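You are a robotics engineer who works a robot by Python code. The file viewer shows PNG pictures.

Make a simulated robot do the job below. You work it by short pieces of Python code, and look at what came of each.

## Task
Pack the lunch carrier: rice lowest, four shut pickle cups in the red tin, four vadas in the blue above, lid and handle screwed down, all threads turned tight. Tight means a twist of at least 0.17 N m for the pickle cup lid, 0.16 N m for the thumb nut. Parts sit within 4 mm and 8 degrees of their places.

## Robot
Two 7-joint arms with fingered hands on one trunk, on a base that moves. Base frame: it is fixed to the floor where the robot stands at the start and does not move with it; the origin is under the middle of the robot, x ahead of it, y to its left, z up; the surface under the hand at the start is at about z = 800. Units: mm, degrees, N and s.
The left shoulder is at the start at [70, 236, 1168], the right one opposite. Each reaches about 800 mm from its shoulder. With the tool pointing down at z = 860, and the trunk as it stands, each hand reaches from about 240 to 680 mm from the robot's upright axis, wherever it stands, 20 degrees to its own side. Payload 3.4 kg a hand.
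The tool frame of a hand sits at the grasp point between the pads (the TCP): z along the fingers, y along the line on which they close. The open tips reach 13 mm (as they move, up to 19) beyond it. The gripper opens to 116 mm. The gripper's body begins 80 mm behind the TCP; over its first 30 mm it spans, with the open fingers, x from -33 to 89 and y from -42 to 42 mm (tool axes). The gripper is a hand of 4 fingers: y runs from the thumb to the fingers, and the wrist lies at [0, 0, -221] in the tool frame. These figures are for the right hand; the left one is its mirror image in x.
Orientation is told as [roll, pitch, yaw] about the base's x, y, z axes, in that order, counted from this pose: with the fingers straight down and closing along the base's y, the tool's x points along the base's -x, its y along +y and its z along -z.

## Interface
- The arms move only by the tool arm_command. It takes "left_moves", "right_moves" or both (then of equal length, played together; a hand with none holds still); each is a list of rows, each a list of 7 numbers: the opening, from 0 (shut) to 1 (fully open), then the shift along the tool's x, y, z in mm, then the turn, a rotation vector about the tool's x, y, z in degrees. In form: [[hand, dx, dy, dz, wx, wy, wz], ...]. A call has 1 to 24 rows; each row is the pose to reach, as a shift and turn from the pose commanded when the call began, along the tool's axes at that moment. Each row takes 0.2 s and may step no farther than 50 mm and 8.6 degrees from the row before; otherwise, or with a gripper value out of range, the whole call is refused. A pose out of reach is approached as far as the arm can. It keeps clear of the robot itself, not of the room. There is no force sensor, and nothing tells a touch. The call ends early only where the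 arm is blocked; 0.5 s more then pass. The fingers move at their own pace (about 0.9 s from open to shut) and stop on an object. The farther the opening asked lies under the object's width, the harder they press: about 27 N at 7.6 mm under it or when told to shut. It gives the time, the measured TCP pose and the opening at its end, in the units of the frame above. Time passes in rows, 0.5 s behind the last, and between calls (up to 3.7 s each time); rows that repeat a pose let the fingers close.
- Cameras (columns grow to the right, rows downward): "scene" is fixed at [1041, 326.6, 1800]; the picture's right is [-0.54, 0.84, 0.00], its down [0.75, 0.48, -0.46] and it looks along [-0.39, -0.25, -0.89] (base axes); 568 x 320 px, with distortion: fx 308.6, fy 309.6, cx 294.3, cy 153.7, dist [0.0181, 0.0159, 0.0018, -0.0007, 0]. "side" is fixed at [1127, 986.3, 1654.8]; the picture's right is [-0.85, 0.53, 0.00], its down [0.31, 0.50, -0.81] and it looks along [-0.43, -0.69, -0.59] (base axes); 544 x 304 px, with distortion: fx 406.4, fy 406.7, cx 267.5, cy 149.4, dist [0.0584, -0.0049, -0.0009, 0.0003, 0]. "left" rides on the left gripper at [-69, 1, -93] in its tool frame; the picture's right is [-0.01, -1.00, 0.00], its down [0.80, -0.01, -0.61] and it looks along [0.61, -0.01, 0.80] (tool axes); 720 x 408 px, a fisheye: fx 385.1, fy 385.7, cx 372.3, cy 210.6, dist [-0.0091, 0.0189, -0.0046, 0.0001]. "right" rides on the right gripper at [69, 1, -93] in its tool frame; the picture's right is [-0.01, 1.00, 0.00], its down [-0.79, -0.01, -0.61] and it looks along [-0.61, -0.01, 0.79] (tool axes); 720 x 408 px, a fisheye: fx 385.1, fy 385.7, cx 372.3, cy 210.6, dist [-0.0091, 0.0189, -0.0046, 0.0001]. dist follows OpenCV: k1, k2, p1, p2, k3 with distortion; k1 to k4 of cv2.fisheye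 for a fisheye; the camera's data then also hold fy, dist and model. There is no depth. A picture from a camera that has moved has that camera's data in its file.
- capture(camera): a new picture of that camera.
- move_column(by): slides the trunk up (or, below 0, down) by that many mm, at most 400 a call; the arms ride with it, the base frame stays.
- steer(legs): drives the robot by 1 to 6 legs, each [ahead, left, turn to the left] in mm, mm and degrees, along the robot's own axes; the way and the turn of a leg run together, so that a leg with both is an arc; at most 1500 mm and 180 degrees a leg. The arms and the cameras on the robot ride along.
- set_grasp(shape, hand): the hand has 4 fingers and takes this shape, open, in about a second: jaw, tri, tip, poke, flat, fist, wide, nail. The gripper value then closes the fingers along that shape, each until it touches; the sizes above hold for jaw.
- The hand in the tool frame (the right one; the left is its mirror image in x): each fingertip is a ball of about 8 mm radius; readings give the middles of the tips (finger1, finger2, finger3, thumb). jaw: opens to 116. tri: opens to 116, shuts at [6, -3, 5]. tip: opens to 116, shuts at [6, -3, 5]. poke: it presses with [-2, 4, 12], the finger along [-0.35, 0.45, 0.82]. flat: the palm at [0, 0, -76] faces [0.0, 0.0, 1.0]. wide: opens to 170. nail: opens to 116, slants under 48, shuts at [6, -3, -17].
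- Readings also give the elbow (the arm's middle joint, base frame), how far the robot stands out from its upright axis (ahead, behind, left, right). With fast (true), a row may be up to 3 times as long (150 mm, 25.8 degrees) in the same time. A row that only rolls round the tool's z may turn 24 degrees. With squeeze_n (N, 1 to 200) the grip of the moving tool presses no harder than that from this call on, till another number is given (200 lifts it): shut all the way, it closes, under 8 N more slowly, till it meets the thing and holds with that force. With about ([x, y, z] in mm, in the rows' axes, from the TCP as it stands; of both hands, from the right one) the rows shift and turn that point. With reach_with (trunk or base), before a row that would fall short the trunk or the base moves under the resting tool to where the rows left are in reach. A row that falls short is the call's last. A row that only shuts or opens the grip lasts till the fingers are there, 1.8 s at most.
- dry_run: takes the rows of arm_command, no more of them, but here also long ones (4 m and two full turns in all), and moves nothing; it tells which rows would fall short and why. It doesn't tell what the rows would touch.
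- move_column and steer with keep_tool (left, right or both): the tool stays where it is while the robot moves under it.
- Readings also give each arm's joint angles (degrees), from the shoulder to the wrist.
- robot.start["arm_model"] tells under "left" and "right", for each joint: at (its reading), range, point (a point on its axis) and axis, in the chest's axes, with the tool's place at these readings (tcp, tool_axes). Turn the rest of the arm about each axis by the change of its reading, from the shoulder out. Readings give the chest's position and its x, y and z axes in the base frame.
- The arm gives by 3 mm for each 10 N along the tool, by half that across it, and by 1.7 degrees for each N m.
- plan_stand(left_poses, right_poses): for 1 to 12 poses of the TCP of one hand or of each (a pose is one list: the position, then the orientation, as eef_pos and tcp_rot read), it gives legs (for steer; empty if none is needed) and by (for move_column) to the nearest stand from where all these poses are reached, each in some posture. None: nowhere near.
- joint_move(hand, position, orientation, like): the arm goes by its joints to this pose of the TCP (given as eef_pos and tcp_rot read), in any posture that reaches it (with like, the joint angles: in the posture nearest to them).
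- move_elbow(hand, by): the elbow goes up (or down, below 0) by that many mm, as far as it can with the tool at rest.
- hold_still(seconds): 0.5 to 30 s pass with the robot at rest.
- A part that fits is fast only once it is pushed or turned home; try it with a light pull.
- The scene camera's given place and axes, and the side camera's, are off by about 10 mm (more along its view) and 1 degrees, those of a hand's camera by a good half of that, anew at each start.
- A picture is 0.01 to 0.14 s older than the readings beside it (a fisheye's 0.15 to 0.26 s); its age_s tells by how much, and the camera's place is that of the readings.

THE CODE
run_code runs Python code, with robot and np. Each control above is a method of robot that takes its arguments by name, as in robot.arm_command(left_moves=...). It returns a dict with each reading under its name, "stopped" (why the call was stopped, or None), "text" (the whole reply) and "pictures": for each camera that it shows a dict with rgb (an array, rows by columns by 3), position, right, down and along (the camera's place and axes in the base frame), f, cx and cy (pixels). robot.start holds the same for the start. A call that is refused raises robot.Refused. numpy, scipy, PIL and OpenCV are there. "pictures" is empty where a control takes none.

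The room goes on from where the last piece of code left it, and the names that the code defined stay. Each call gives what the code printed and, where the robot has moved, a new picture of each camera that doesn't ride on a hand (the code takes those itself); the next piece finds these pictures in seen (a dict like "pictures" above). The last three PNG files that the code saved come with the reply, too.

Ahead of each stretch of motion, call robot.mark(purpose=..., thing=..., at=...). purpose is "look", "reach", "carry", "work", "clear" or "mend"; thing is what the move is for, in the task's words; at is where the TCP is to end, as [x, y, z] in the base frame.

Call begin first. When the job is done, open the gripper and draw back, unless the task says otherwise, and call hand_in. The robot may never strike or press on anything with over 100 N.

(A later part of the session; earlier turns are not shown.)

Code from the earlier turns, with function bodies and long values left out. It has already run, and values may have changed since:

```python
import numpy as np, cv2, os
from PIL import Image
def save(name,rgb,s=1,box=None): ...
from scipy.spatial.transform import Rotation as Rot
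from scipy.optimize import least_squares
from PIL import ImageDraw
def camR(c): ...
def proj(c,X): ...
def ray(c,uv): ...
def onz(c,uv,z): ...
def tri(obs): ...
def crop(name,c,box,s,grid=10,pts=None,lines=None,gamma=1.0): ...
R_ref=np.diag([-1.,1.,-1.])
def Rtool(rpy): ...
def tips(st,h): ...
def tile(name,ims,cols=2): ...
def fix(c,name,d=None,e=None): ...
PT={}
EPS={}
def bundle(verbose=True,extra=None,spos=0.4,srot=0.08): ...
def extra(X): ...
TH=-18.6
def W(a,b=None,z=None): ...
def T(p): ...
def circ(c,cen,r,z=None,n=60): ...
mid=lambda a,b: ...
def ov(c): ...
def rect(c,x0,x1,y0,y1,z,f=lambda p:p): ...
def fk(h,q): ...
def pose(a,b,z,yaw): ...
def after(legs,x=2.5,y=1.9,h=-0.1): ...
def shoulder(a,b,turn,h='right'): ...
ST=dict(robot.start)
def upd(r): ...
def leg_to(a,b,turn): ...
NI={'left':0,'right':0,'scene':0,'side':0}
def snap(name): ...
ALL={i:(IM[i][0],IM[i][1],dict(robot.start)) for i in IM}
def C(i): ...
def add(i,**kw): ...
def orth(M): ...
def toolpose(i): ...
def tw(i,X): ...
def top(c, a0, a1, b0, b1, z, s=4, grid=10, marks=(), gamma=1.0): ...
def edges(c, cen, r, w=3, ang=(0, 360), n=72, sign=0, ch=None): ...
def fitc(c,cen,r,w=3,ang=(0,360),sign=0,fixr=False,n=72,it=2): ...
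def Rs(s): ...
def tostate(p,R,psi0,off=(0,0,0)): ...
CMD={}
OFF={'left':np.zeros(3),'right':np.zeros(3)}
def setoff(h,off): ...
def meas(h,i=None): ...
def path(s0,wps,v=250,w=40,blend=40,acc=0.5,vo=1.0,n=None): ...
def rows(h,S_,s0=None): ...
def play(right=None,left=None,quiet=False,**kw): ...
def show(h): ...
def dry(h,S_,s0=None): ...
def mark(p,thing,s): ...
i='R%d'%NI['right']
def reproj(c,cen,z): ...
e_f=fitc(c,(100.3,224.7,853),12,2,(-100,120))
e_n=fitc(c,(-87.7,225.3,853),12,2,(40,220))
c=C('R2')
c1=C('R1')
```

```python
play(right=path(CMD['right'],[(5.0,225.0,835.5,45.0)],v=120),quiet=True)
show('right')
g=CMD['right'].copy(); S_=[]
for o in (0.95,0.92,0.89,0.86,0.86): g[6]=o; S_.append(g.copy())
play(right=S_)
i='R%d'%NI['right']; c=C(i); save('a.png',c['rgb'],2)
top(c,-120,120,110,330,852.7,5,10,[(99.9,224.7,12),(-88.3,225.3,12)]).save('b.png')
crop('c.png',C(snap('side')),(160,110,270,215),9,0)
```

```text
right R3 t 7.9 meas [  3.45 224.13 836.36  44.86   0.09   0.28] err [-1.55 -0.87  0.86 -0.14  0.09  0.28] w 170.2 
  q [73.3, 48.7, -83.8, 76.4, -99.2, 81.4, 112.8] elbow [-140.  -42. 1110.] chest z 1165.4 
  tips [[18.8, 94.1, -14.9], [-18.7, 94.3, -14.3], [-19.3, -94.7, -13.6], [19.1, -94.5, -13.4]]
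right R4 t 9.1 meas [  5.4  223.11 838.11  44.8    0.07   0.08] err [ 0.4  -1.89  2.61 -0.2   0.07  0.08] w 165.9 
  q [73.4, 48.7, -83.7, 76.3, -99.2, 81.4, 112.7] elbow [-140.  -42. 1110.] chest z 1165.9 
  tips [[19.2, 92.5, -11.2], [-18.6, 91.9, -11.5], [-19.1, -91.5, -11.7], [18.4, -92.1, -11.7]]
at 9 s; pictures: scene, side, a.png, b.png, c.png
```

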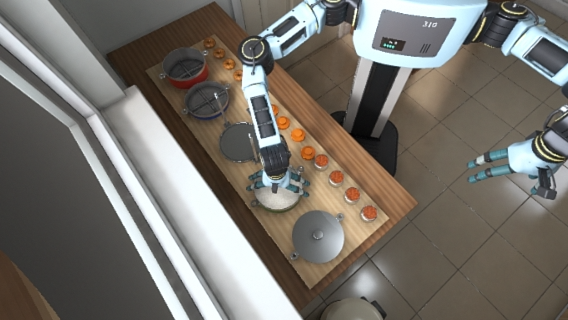

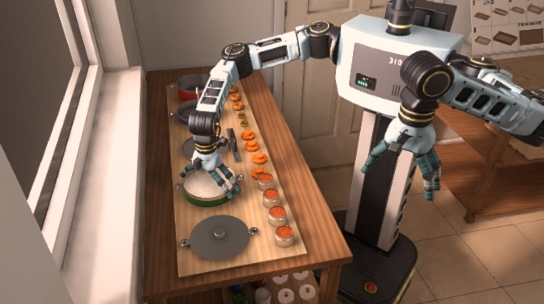

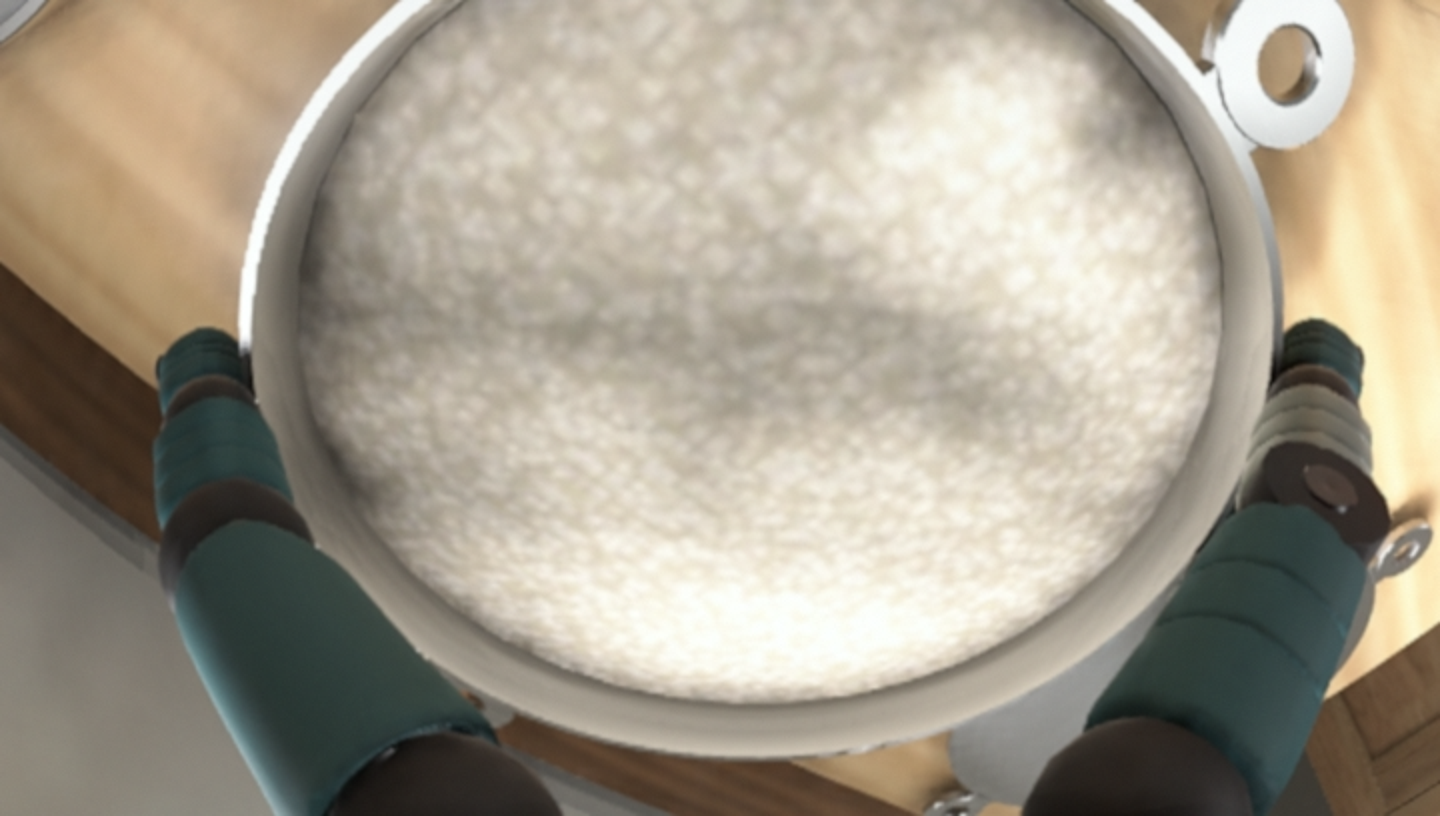

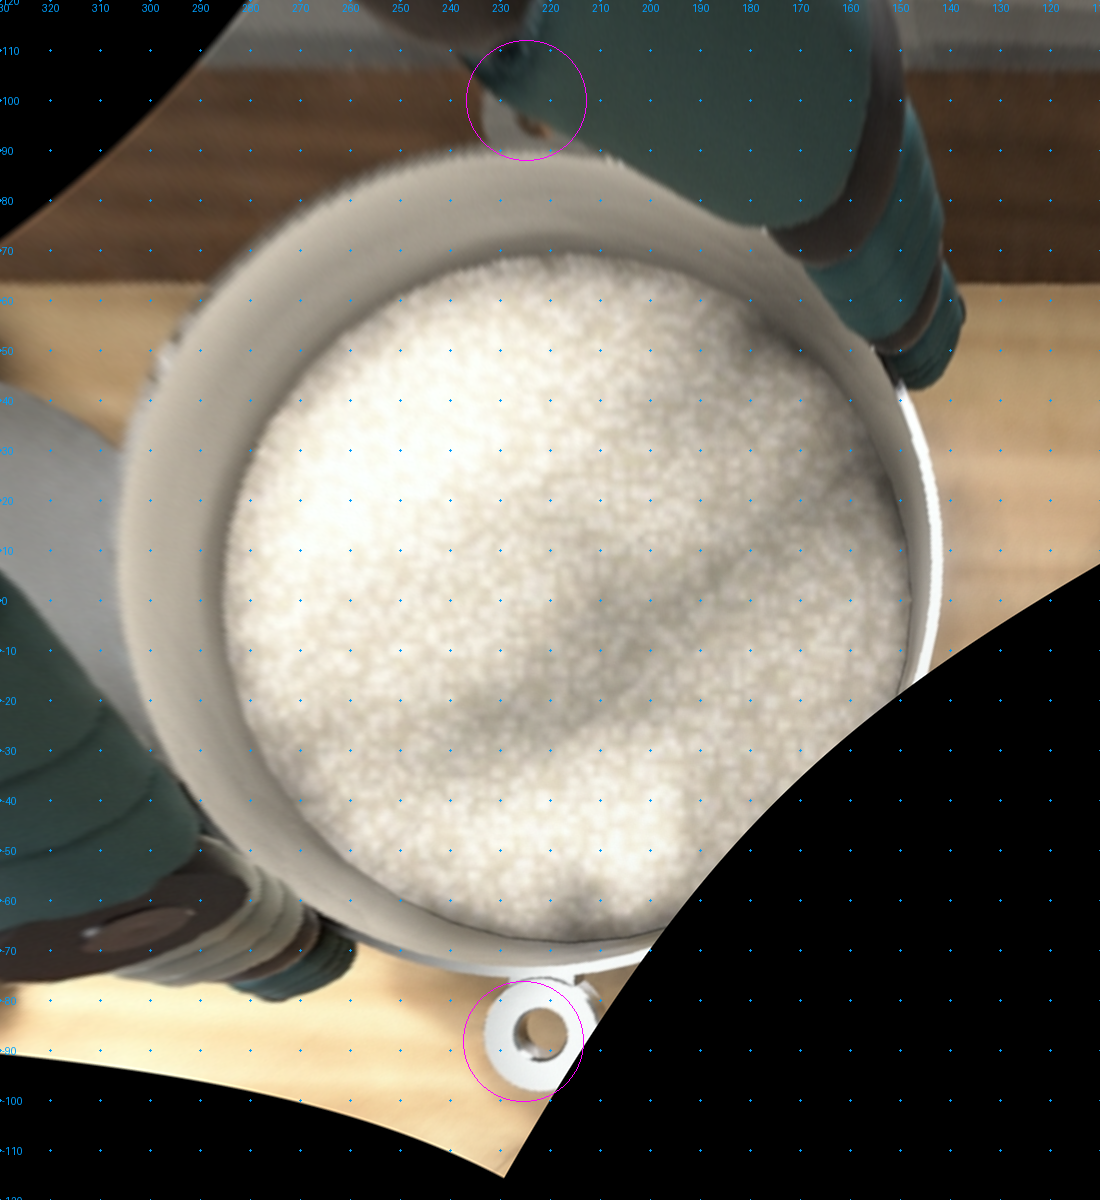

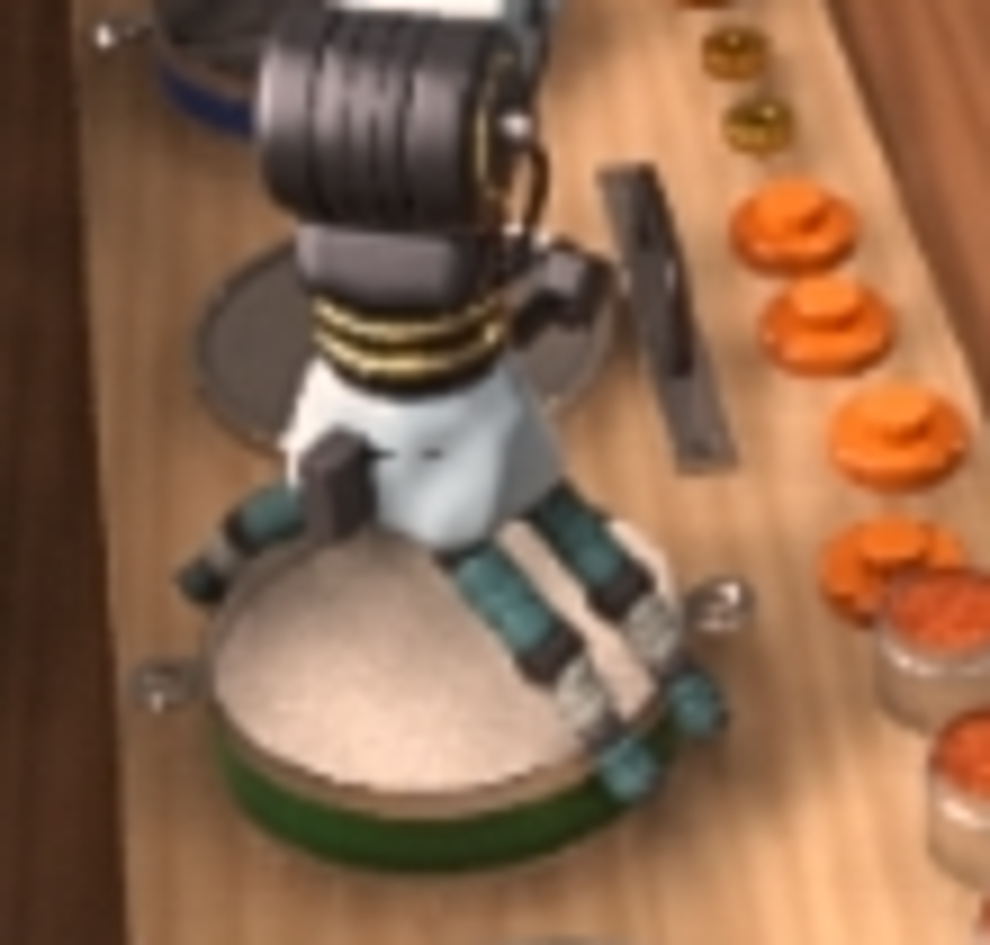

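```python
def prof(i,x=19,s=6,y0=-115,y1=115,z0=-90,z1=20,marks=(),gamma=.6):
    c=C(i); Z,Y=np.meshgrid(np.arange(z0,z1,1/s),np.arange(y0,y1,1/s),indexing='ij')
    uv=proj(c,tw(i,np.stack([np.full(Y.size,x),Y.ravel(),Z.ravel()],1))).reshape(Y.shape+(2,)).astype(np.float32)
    rgb=cv2.remap(c['rgb'],uv[...,0],uv[...,1],cv2.INTER_CUBIC); rgb=(255*(rgb/255.)**gamma).astype(np.uint8)
    im=Image.fromarray(rgb); d=ImageDraw.Draw(im); f=lambda y,z:((y-y0)*s,(z-z0)*s)
    for z in range(int(np.ceil(z0/10))*10,z1,10):
        d.text((2,f(0,z)[1]-5),str(z),fill=(255,0,0))
        for y in range(int(np.ceil(y0/10))*10,y1,10):
            a,b=f(y,z); d.ellipse([a-1,b-1,a+1,b+1],fill=(255,0,0))
            if z==int(np.ceil(z0/10))*10: d.text((a-8,2),str(y),fill=(255,0,0))
    for y,z,r in marks: a,b=f(y,z); d.ellipse([a-r*s,b-r*s,a+r*s,b+r*s],outline=(255,0,255))
    return im
tile('a.png',[prof('R4',marks=[(92,-11.5,8),(-92,-11.5,8),(78.2,-18.4,1),(-78.2,-18.4,1)]),prof('R1',marks=[(66,5,8),(-66,5,8)])],1)
crop('b.png',C(snap('scene')),(235,150,325,215),14,0)
crop('c.png',C(snap('side')),(175,135,250,200),16,0)
```

```text
at 9 s; pictures: a.png, b.png, c.png
```

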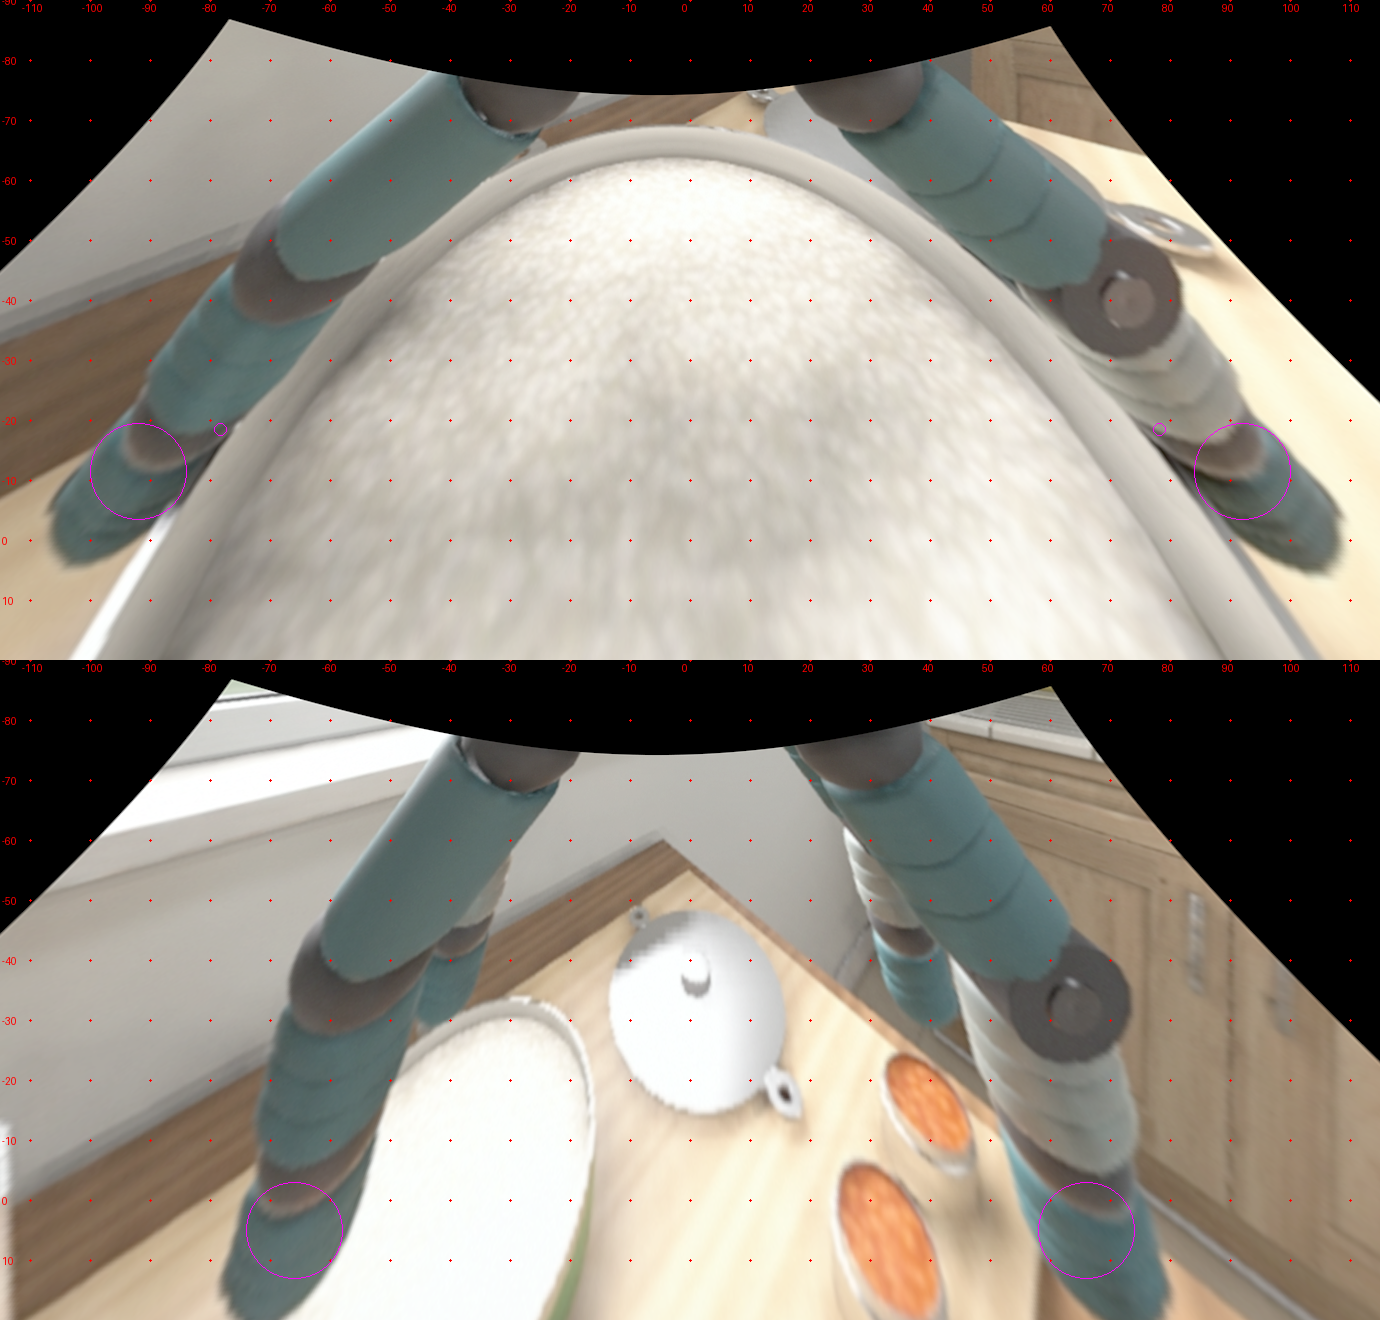

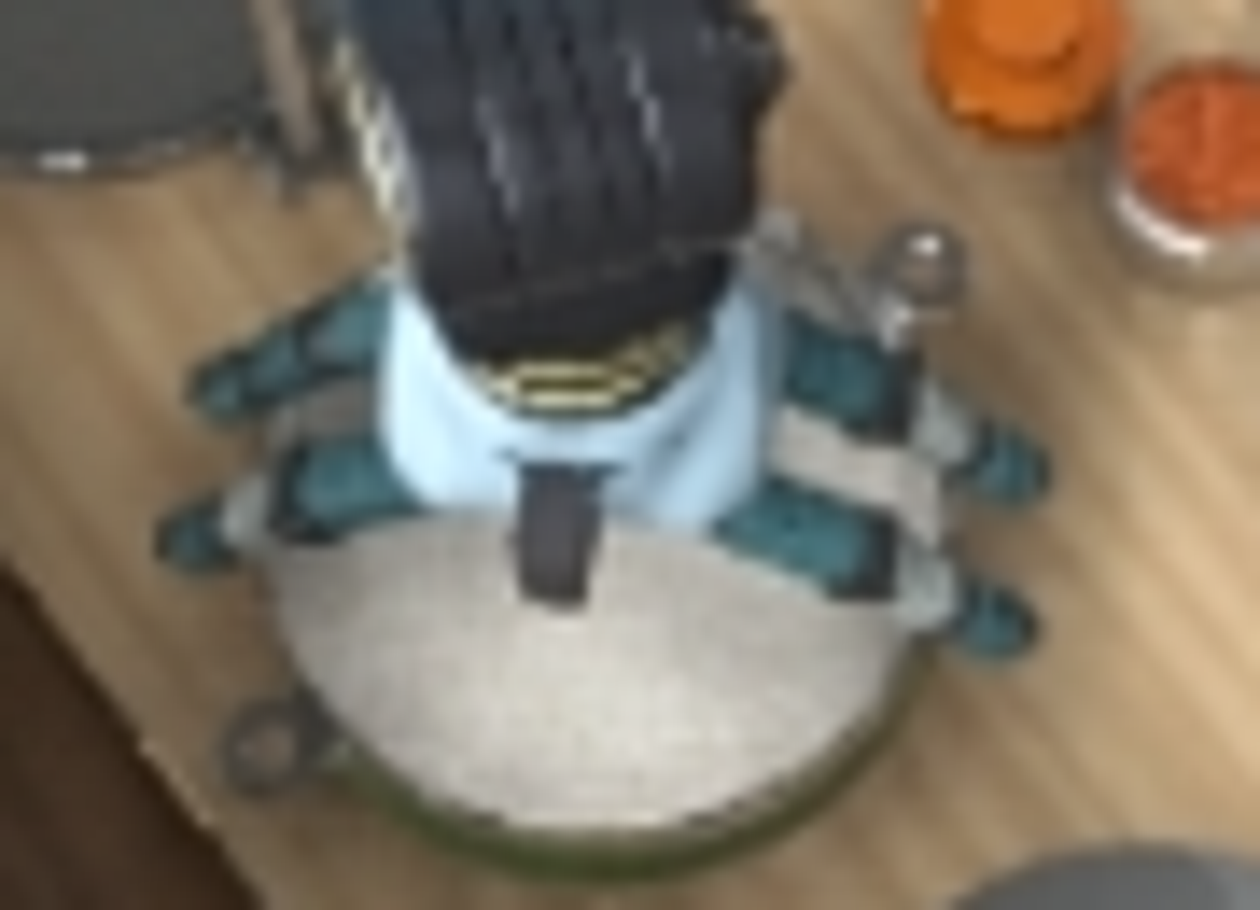

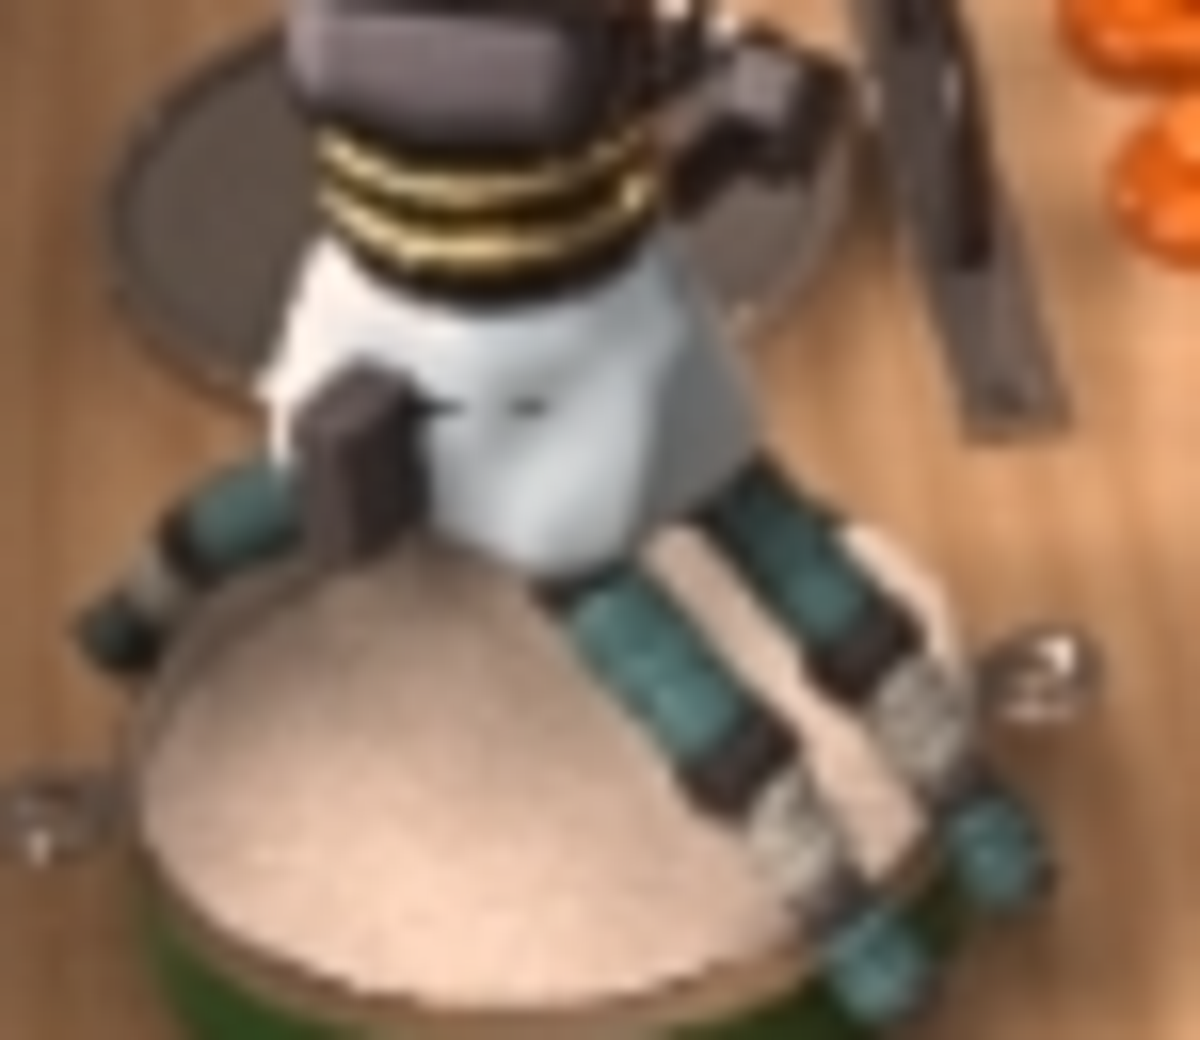

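```python
c=C('R4')
def fit3(c,cen,r,w,ang,sign=-1,n=72):
    # level circle of known radius: centre and height
    uv=np.vstack([edges(c,cen,r,w,a,n,sign)[0] for a in ang])
    f=lambda x:np.linalg.norm(T(onz(c,uv,x[2]))[:,:2]-x[:2],axis=1)-r
    s=least_squares(f,cen,loss='cauchy',f_scale=.3); return s.x.round(2),round(float(np.median(abs(s.fun))),2),len(uv)
for r_ in (80,80.5): print(r_,fit3(c,(5,222.5,856.5),r_,3,[(-95,-65),(20,110),(150,200)]))
print(fitc(c,(-86.6,221.7,852.7),11.5,1.5,(60,230)),fitc(c,(-86.6,221.7,852.7),5.3,1.2,sign=1))
for dl in (35,40,45,50):
    d=np.radians(dl); e=np.array([[94*np.cos(d),94*np.sin(d),-5.3],[-94*np.cos(d),-94*np.sin(d),-5.3]])
    print(dl,proj(c,tw('R4',e)).round(0).tolist())
```

```text
80 (array([  5.64, 222.24, 855.5 ]), 0.15, 186)
80.5 (array([  5.92, 222.6 , 855.03]), 0.14, 180)
(array([-86.79, 221.91, 852.7 ]), np.float64(11.37), 0.01, 57) (array([-86.87, 221.99, 852.7 ]), np.float64(5.45), 0.01, 68)
35 [[601.0, -22.0], [266.0, 350.0]]
40 [[618.0, 1.0], [250.0, 343.0]]
45 [[632.0, 25.0], [235.0, 335.0]]
50 [[642.0, 49.0], [220.0, 327.0]]
at 9 s; pictures: none, as the robot has not moved
```

```python
for i in ['R2','R3','R4']:
    nm,cc,s=ALL[i]; p,R=toolpose(i); pk,Rk,_=fk(nm,s[nm+'_joint angles']); Rc_=np.array(s['chest axes']).T
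    print(i,T(p),T(s['right_eef_pos']),s['right_tcp_rot'],'fk',T(Rc_@pk+s['chest position']),'fk chest',pk,s['chest position'])
def shift(i,j,box):
    g=lambda k:cv2.cvtColor(ALL[k][1]['rgb'],cv2.COLOR_RGB2GRAY).astype(np.float32)[box[1]:box[3],box[0]:box[2]]
    M=np.eye(2,3,dtype=np.float32); cc,M=cv2.findTransformECC(g(i),g(j),M,cv2.MOTION_TRANSLATION,(3,100,1e-5),None,3); return M[:,2].round(2),round(cc,3)
for b in [(0,0,40,40),(690,250,720,295),(455,388,495,408),(590,0,690,85),(300,100,450,250)]: print(b,shift('R3','R4',b))
c3=C('R3')
print(fit3(c3,(5.9,225,856.5),80,3,[(-95,-65),(20,110),(150,200)]), fitc(c3,(-88,225,852.7),11.5,2.5,(60,230)))
X=onz(c3,[(10,8),(703,274),(474,402)],818); print(proj(c,X)-[(10,8),(703,274),(474,402)])
i=snap('right'); print(toolpose(i)[0],toolpose('R4')[0])
tile('a.png',[Image.fromarray(c3['rgb']),Image.fromarray(c['rgb'])],1)
```

```text
R2 [  6.56 223.49 901.66] [  3.34 223.96 900.6 ] [-0.1, 0.2, 26.3] fk [  2.53 222.64 901.72] fk chest [ 538.66 -310.58 -261.77] [155.0, 190.3, 1165.3]
R3 [  3.45 224.13 836.36] [  1.94 225.29 836.  ] [-0.1, 0.3, 26.3] fk [  0.98 224.32 838.04] fk chest [ 538.93 -308.49 -325.68] [154.7, 190.4, 1165.4]
R4 [  5.4  223.11 838.11] [  2.36 224.37 838.8 ] [-0.1, 0.2, 26.3] fk [  1.83 223.73 840.01] fk chest [ 540.06 -308.86 -324.39] [154.0, 189.4, 1165.9]
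(0, 0, 40, 40) (array([ 0.83, -0.4 ], dtype=float32), 0.949)
(690, 250, 720, 295) (array([-1.73, -1.73], dtype=float32), 0.973)
(455, 388, 495, 408) (array([ 0.13, -2.44], dtype=float32), 0.779)
(590, 0, 690, 85) (array([-1.82, -2.14], dtype=float32), 0.988)
(300, 100, 450, 250) (array([ 0.81, -3.24], dtype=float32), 0.962)
(array([  4.25, 223.76, 855.93]), 0.1, 149) (array([-88.19, 222.71, 852.7 ]), np.float64(11.33), 0.03, 58)
[[ 5.03 -3.51]
 [ 1.11 -3.61]
 [ 2.69 -3.57]]
[771.58  94.73 838.11] [771.58  94.73 838.11]
at 9 s; pictures: a.png
```

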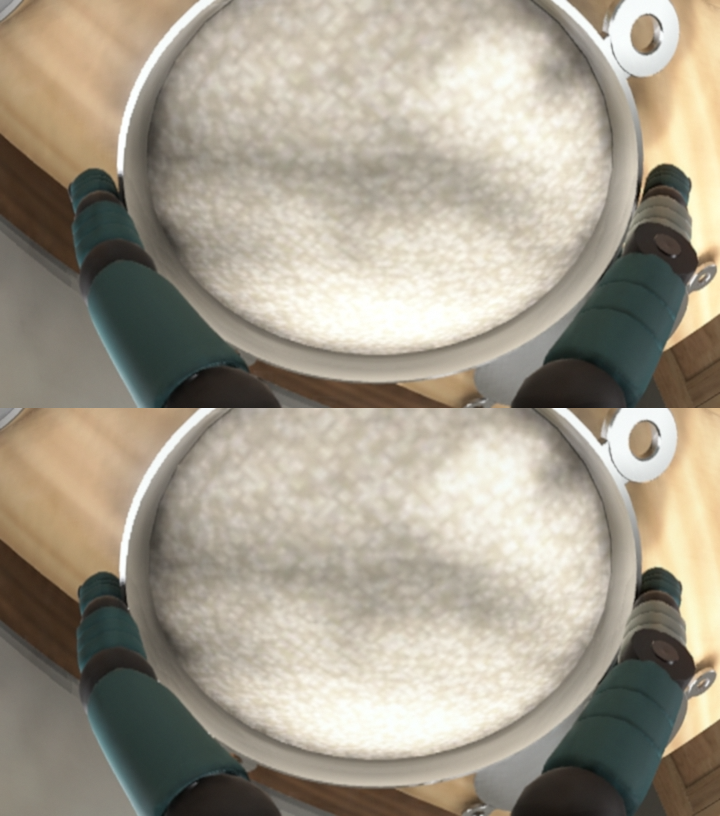

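```python
mark('mend','rice tin',(5,224,847))
g=CMD['right'].copy(); S_=[]
for o,z in ((1,835.5),(1,838.5),(1,843),(1,845.8),(.96,845.8),(.92,845.8),(.88,845.8),(.84,845.8),(.84,845.8)): g[6]=o; g[2]=z; S_.append(g.copy())
play(right=S_)
def rel(i,p): 
    P_,R=toolpose(i); return (W(np.array(p,float))-P_)@R
i='R%d'%NI['right']; c=C(i)
f=fit3(c,(5.6,222.3,855.5),80,3,[(-95,-65),(20,110),(150,200)]); print(f,rel(i,f[0]))
save('a.png',c['rgb'],2)
prof(i,marks=[(85.5,-6.3,8),(-85.5,-6.3,8)]).save('b.png')
```

```text
right R6 t 12.3 meas [  5.76 223.67 847.6   44.7    0.08   0.17] err [ 0.76 -1.33  1.8  -0.3   0.08  0.17] w 158.9 
  q [74.2, 49.1, -83.3, 77.0, -98.9, 82.6, 112.9] elbow [-139.  -39. 1113.] chest z 1165.8 
  tips [[19.0, 86.0, -6.4], [-18.9, 86.4, -6.7], [-19.1, -86.0, -8.4], [19.0, -87.0, -7.7]]
(array([  5.6 , 222.76, 855.79]), 0.17, 192) [ 0.78 -0.55 -8.19]
at 12 s; pictures: scene, side, a.png, b.png
```

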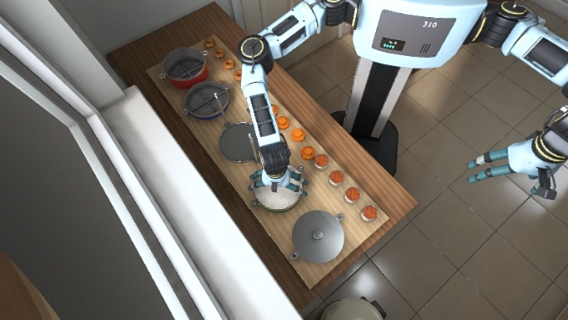

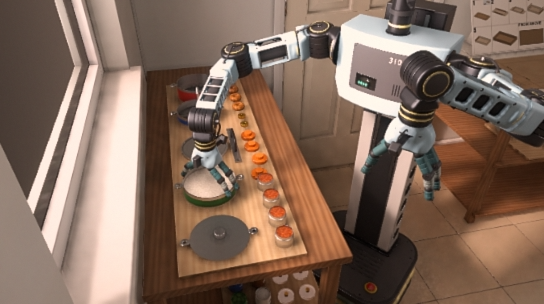

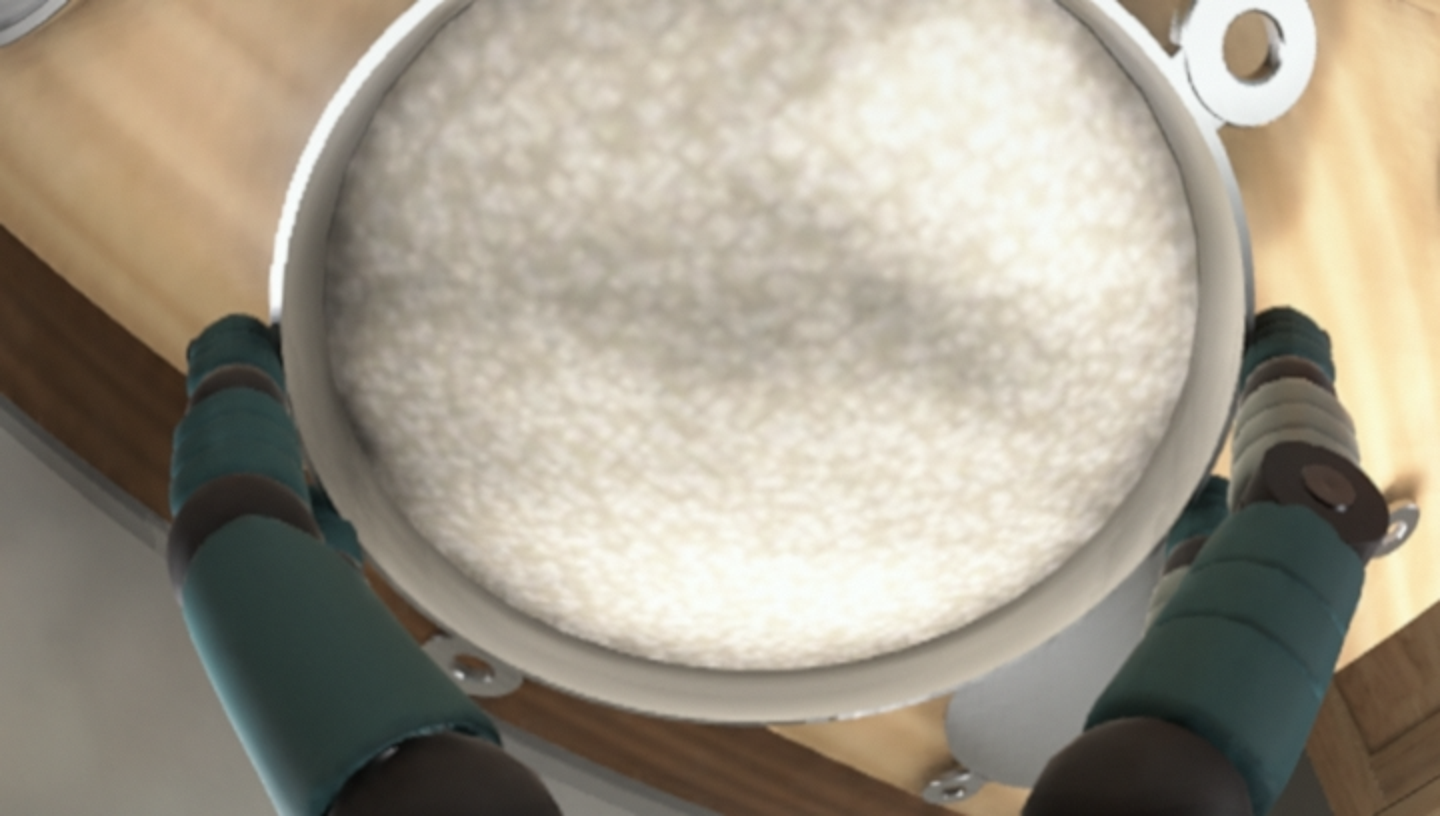

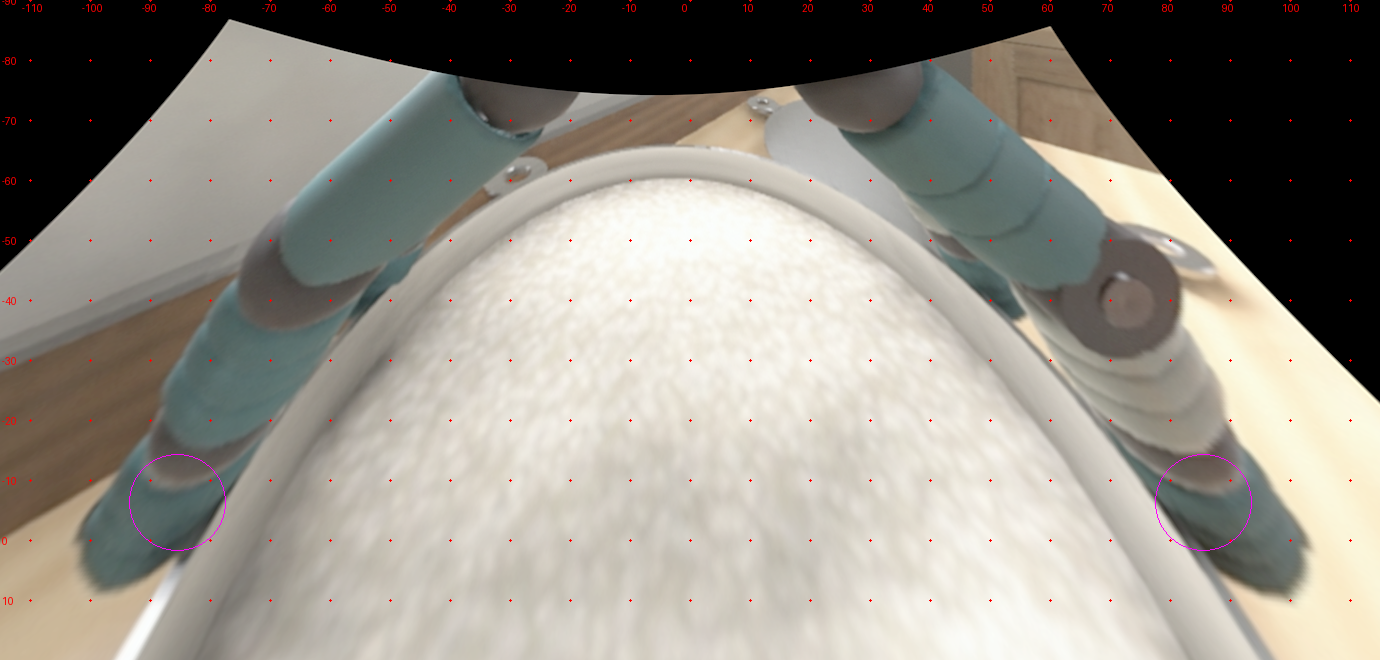

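```python
mark('carry','rice tin',(1,-1,853))
def tinpose(i,rim0,v=True):
    # tin in the tool frame from the near eyelet, far eyelet and rim, in a camera frozen to the tool
    c=C(i); P_,R=toolpose(i); Rz=Rs([0,0,0,45,0,0]); M=Rz@R.T
    k=dict(c); k['position']=W(0,0,0)+M@(c['position']-P_)
    for n in('right','down','along'): k[n]=M@c[n]
    return k
def inhand(i,zr=8.2,n0=(-94,0)):
    k=tinpose(i,0); f=fit3(k,(0,0,zr),80,2.5,[(-95,-65),(20,110),(150,200)])
    e=fitc(k,(n0[0],n0[1],f[0][2]-4),11.5,2.5,(60,230)); h=fitc(k,e[0],5.4,1.0,sign=1)
    print(i,'rim',f,'eye',e[:3],'hole',h[:3]); return k,f[0]
k,f=inhand('R6',8.2,(-93,-1))
play(right=path(CMD['right'],[(None,None,861)],v=30))
i='R%d'%NI['right']; k,f=inhand(i,8.2,(-93,-1))
top(k,-115,115,-100,100,f[2]-4,5,10).save('a.png')
crop('c.png',C(snap('side')),(160,110,270,215),9,0)
```

```text
R6 rim (array([-0.12, -0.78,  8.34]), 0.15, 208) eye (array([-93.18,  -0.7 ,   4.34]), np.float64(11.51), 0.0) hole (array([-93.25,  -0.75,   4.34]), np.float64(5.52), 0.01)
right R7 t 14.1 meas [  3.74 225.18 863.93  44.81  -0.11   0.06] err [-1.26  0.18  2.93 -0.19 -0.11  0.06] w 141.0 
  q [75.5, 49.7, -82.7, 78.2, -98.3, 84.4, 113.3] elbow [-138.  -47. 1121.] chest z 1166.6 
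  tips [[19.2, 74.7, -0.5], [-18.8, 74.2, -0.5], [-19.4, -70.5, 0.2], [19.9, -75.0, -1.0]]
R7 rim (array([0.18, 1.74, 7.53]), 0.96, 167) eye (array([-87.36, -17.04,   3.53]), np.float64(25.81), 0.3) hole (array([-85.28, -16.  ,   3.53]), np.float64(3.88), 0.19)
at 14 s; pictures: scene, side, a.png, c.png
```

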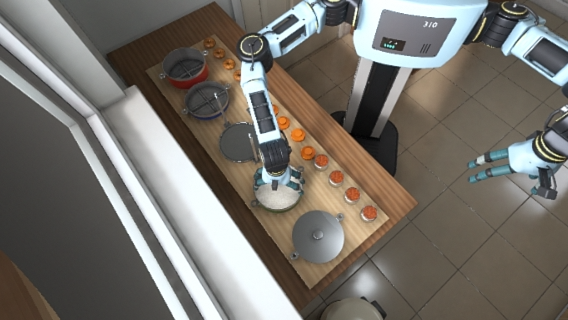

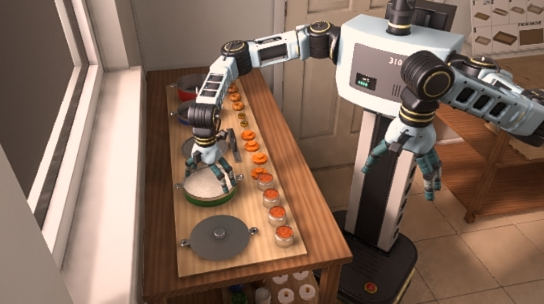

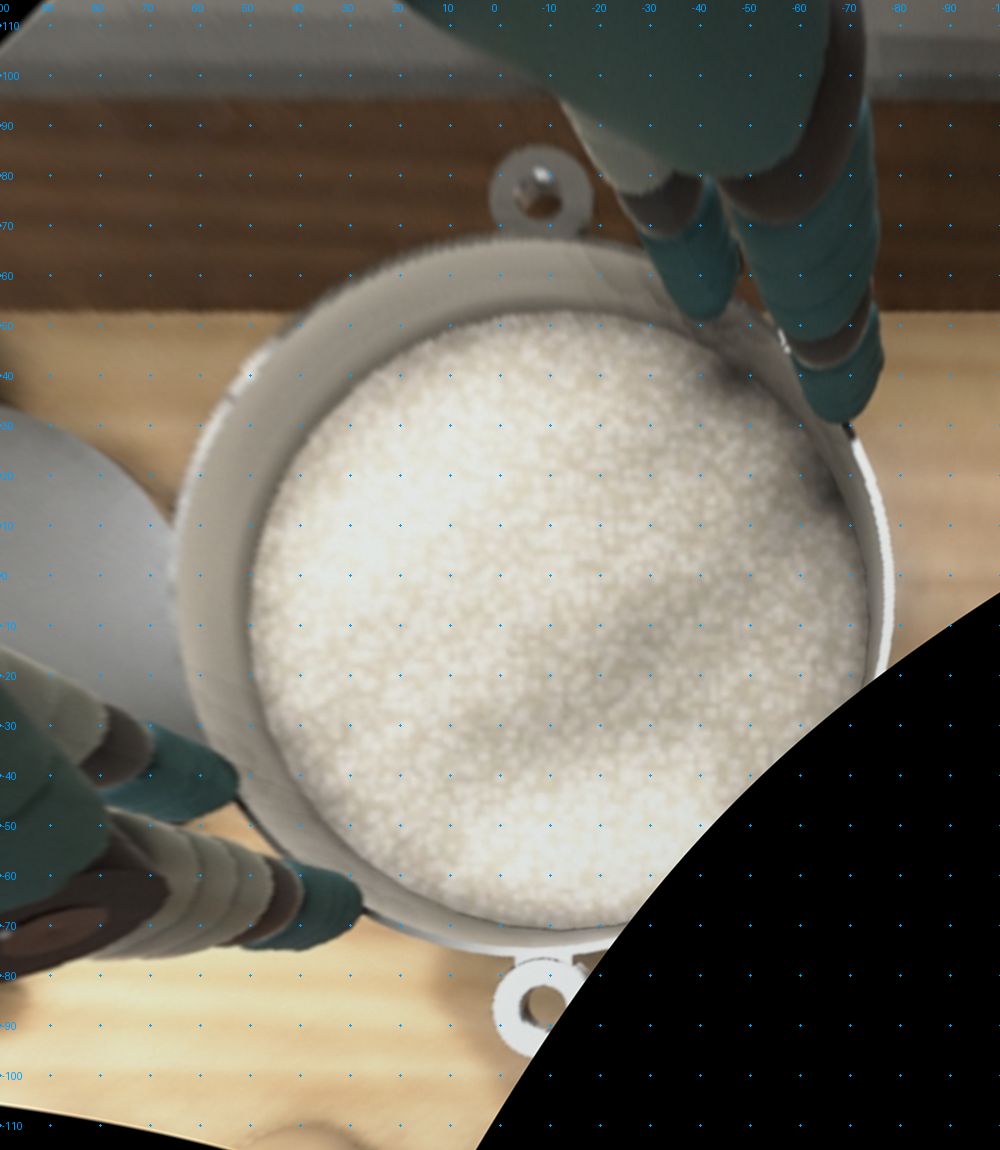

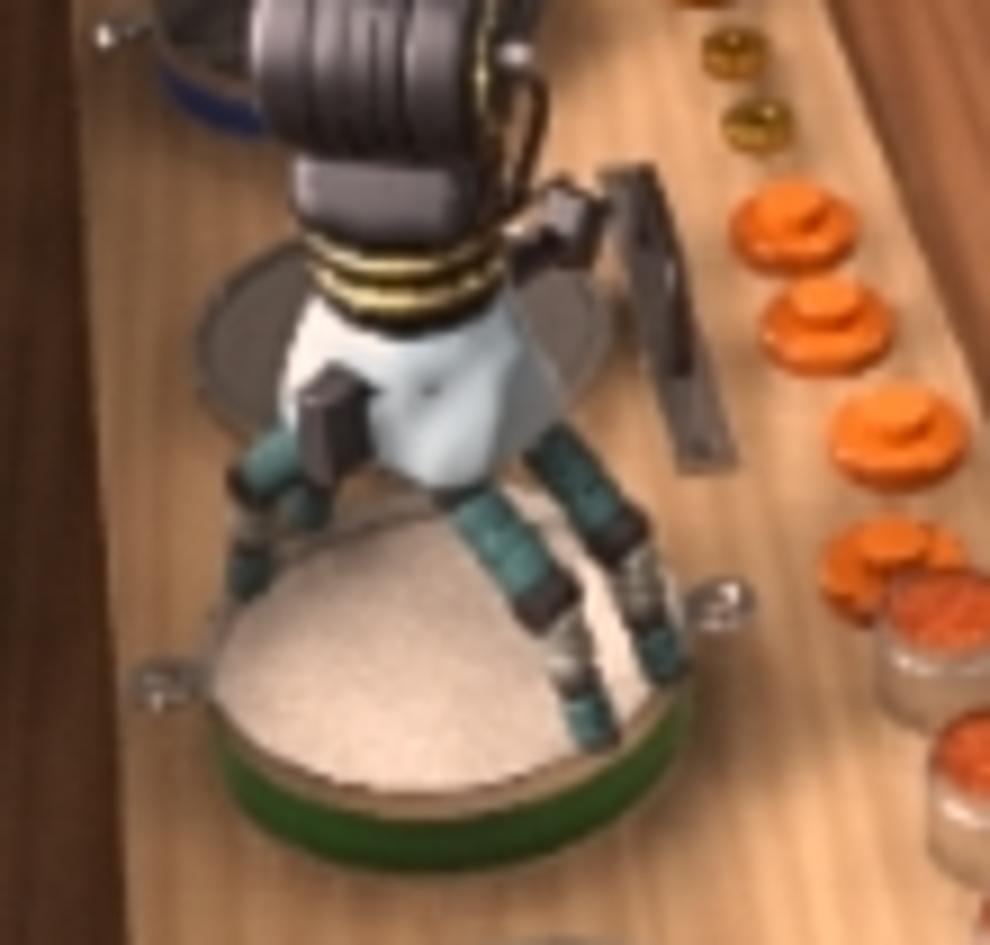

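```python
c=C('R7'); k=tinpose('R7',0)
f=fit3(k,(1,-2,-8),80,3.5,[(-95,-75),(10,110),(150,200)]); print('rim rel',f)
print('eye',fitc(k,reproj(k,(-86.5,-9,3.5),f[0][2]-4),11.5,2,(30,200)),fitc(k,reproj(k,(75.5,-8,3.5),f[0][2]-4),11.5,2,(-100,100)))
for i,z0 in(('R4',17.4),('R6',8.3),('R7',f[0][2])):
    k=tinpose(i,0); cen=(0,-.8) if i!='R7' else f[0][:2]
    # inner rim edge and rice line
    print(i,'inner',fitc(k,(cen[0],cen[1],z0),77.5,1.5,(160,195),sign=1,n=30),fitc(k,(cen[0],cen[1],z0),77.5,1.5,(-95,-70),sign=1,n=30))
k=tinpose('R6',0)
tile('a.png',[top(k,-90,90,-90,90,z,4.3,10,[(-.1,-.8,77.5),(-.1,-.8,80)]) for z in(8.3,-3.2)])
save('b.png',c['rgb'],2)
```

```text
rim rel (array([ 0.76, -1.39, -7.1 ]), 0.12, 172)
eye (array([-92.39,  -1.  , -11.1 ]), np.float64(11.43), 0.02, 57) (array([ 94.99,  -0.55, -11.1 ]), np.float64(11.95), 0.1, 72)
R4 inner (array([-15.96,  -1.37,  17.4 ]), np.float64(61.81), 0.09, 27) (array([ 0.23,  2.04, 17.4 ]), np.float64(80.52), 0.01, 30)
R6 inner (array([-13.9 ,  -1.42,   8.3 ]), np.float64(64.22), 0.09, 25) (array([-0.15,  1.76,  8.3 ]), np.float64(80.22), 0.01, 30)
R7 inner (array([-10.31,  -0.86,  -7.1 ]), np.float64(66.87), 0.08, 29) (array([ 1.14, -1.44, -7.1 ]), np.float64(77.6), 0.01, 30)
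at 14 s; pictures: a.png, b.png
```

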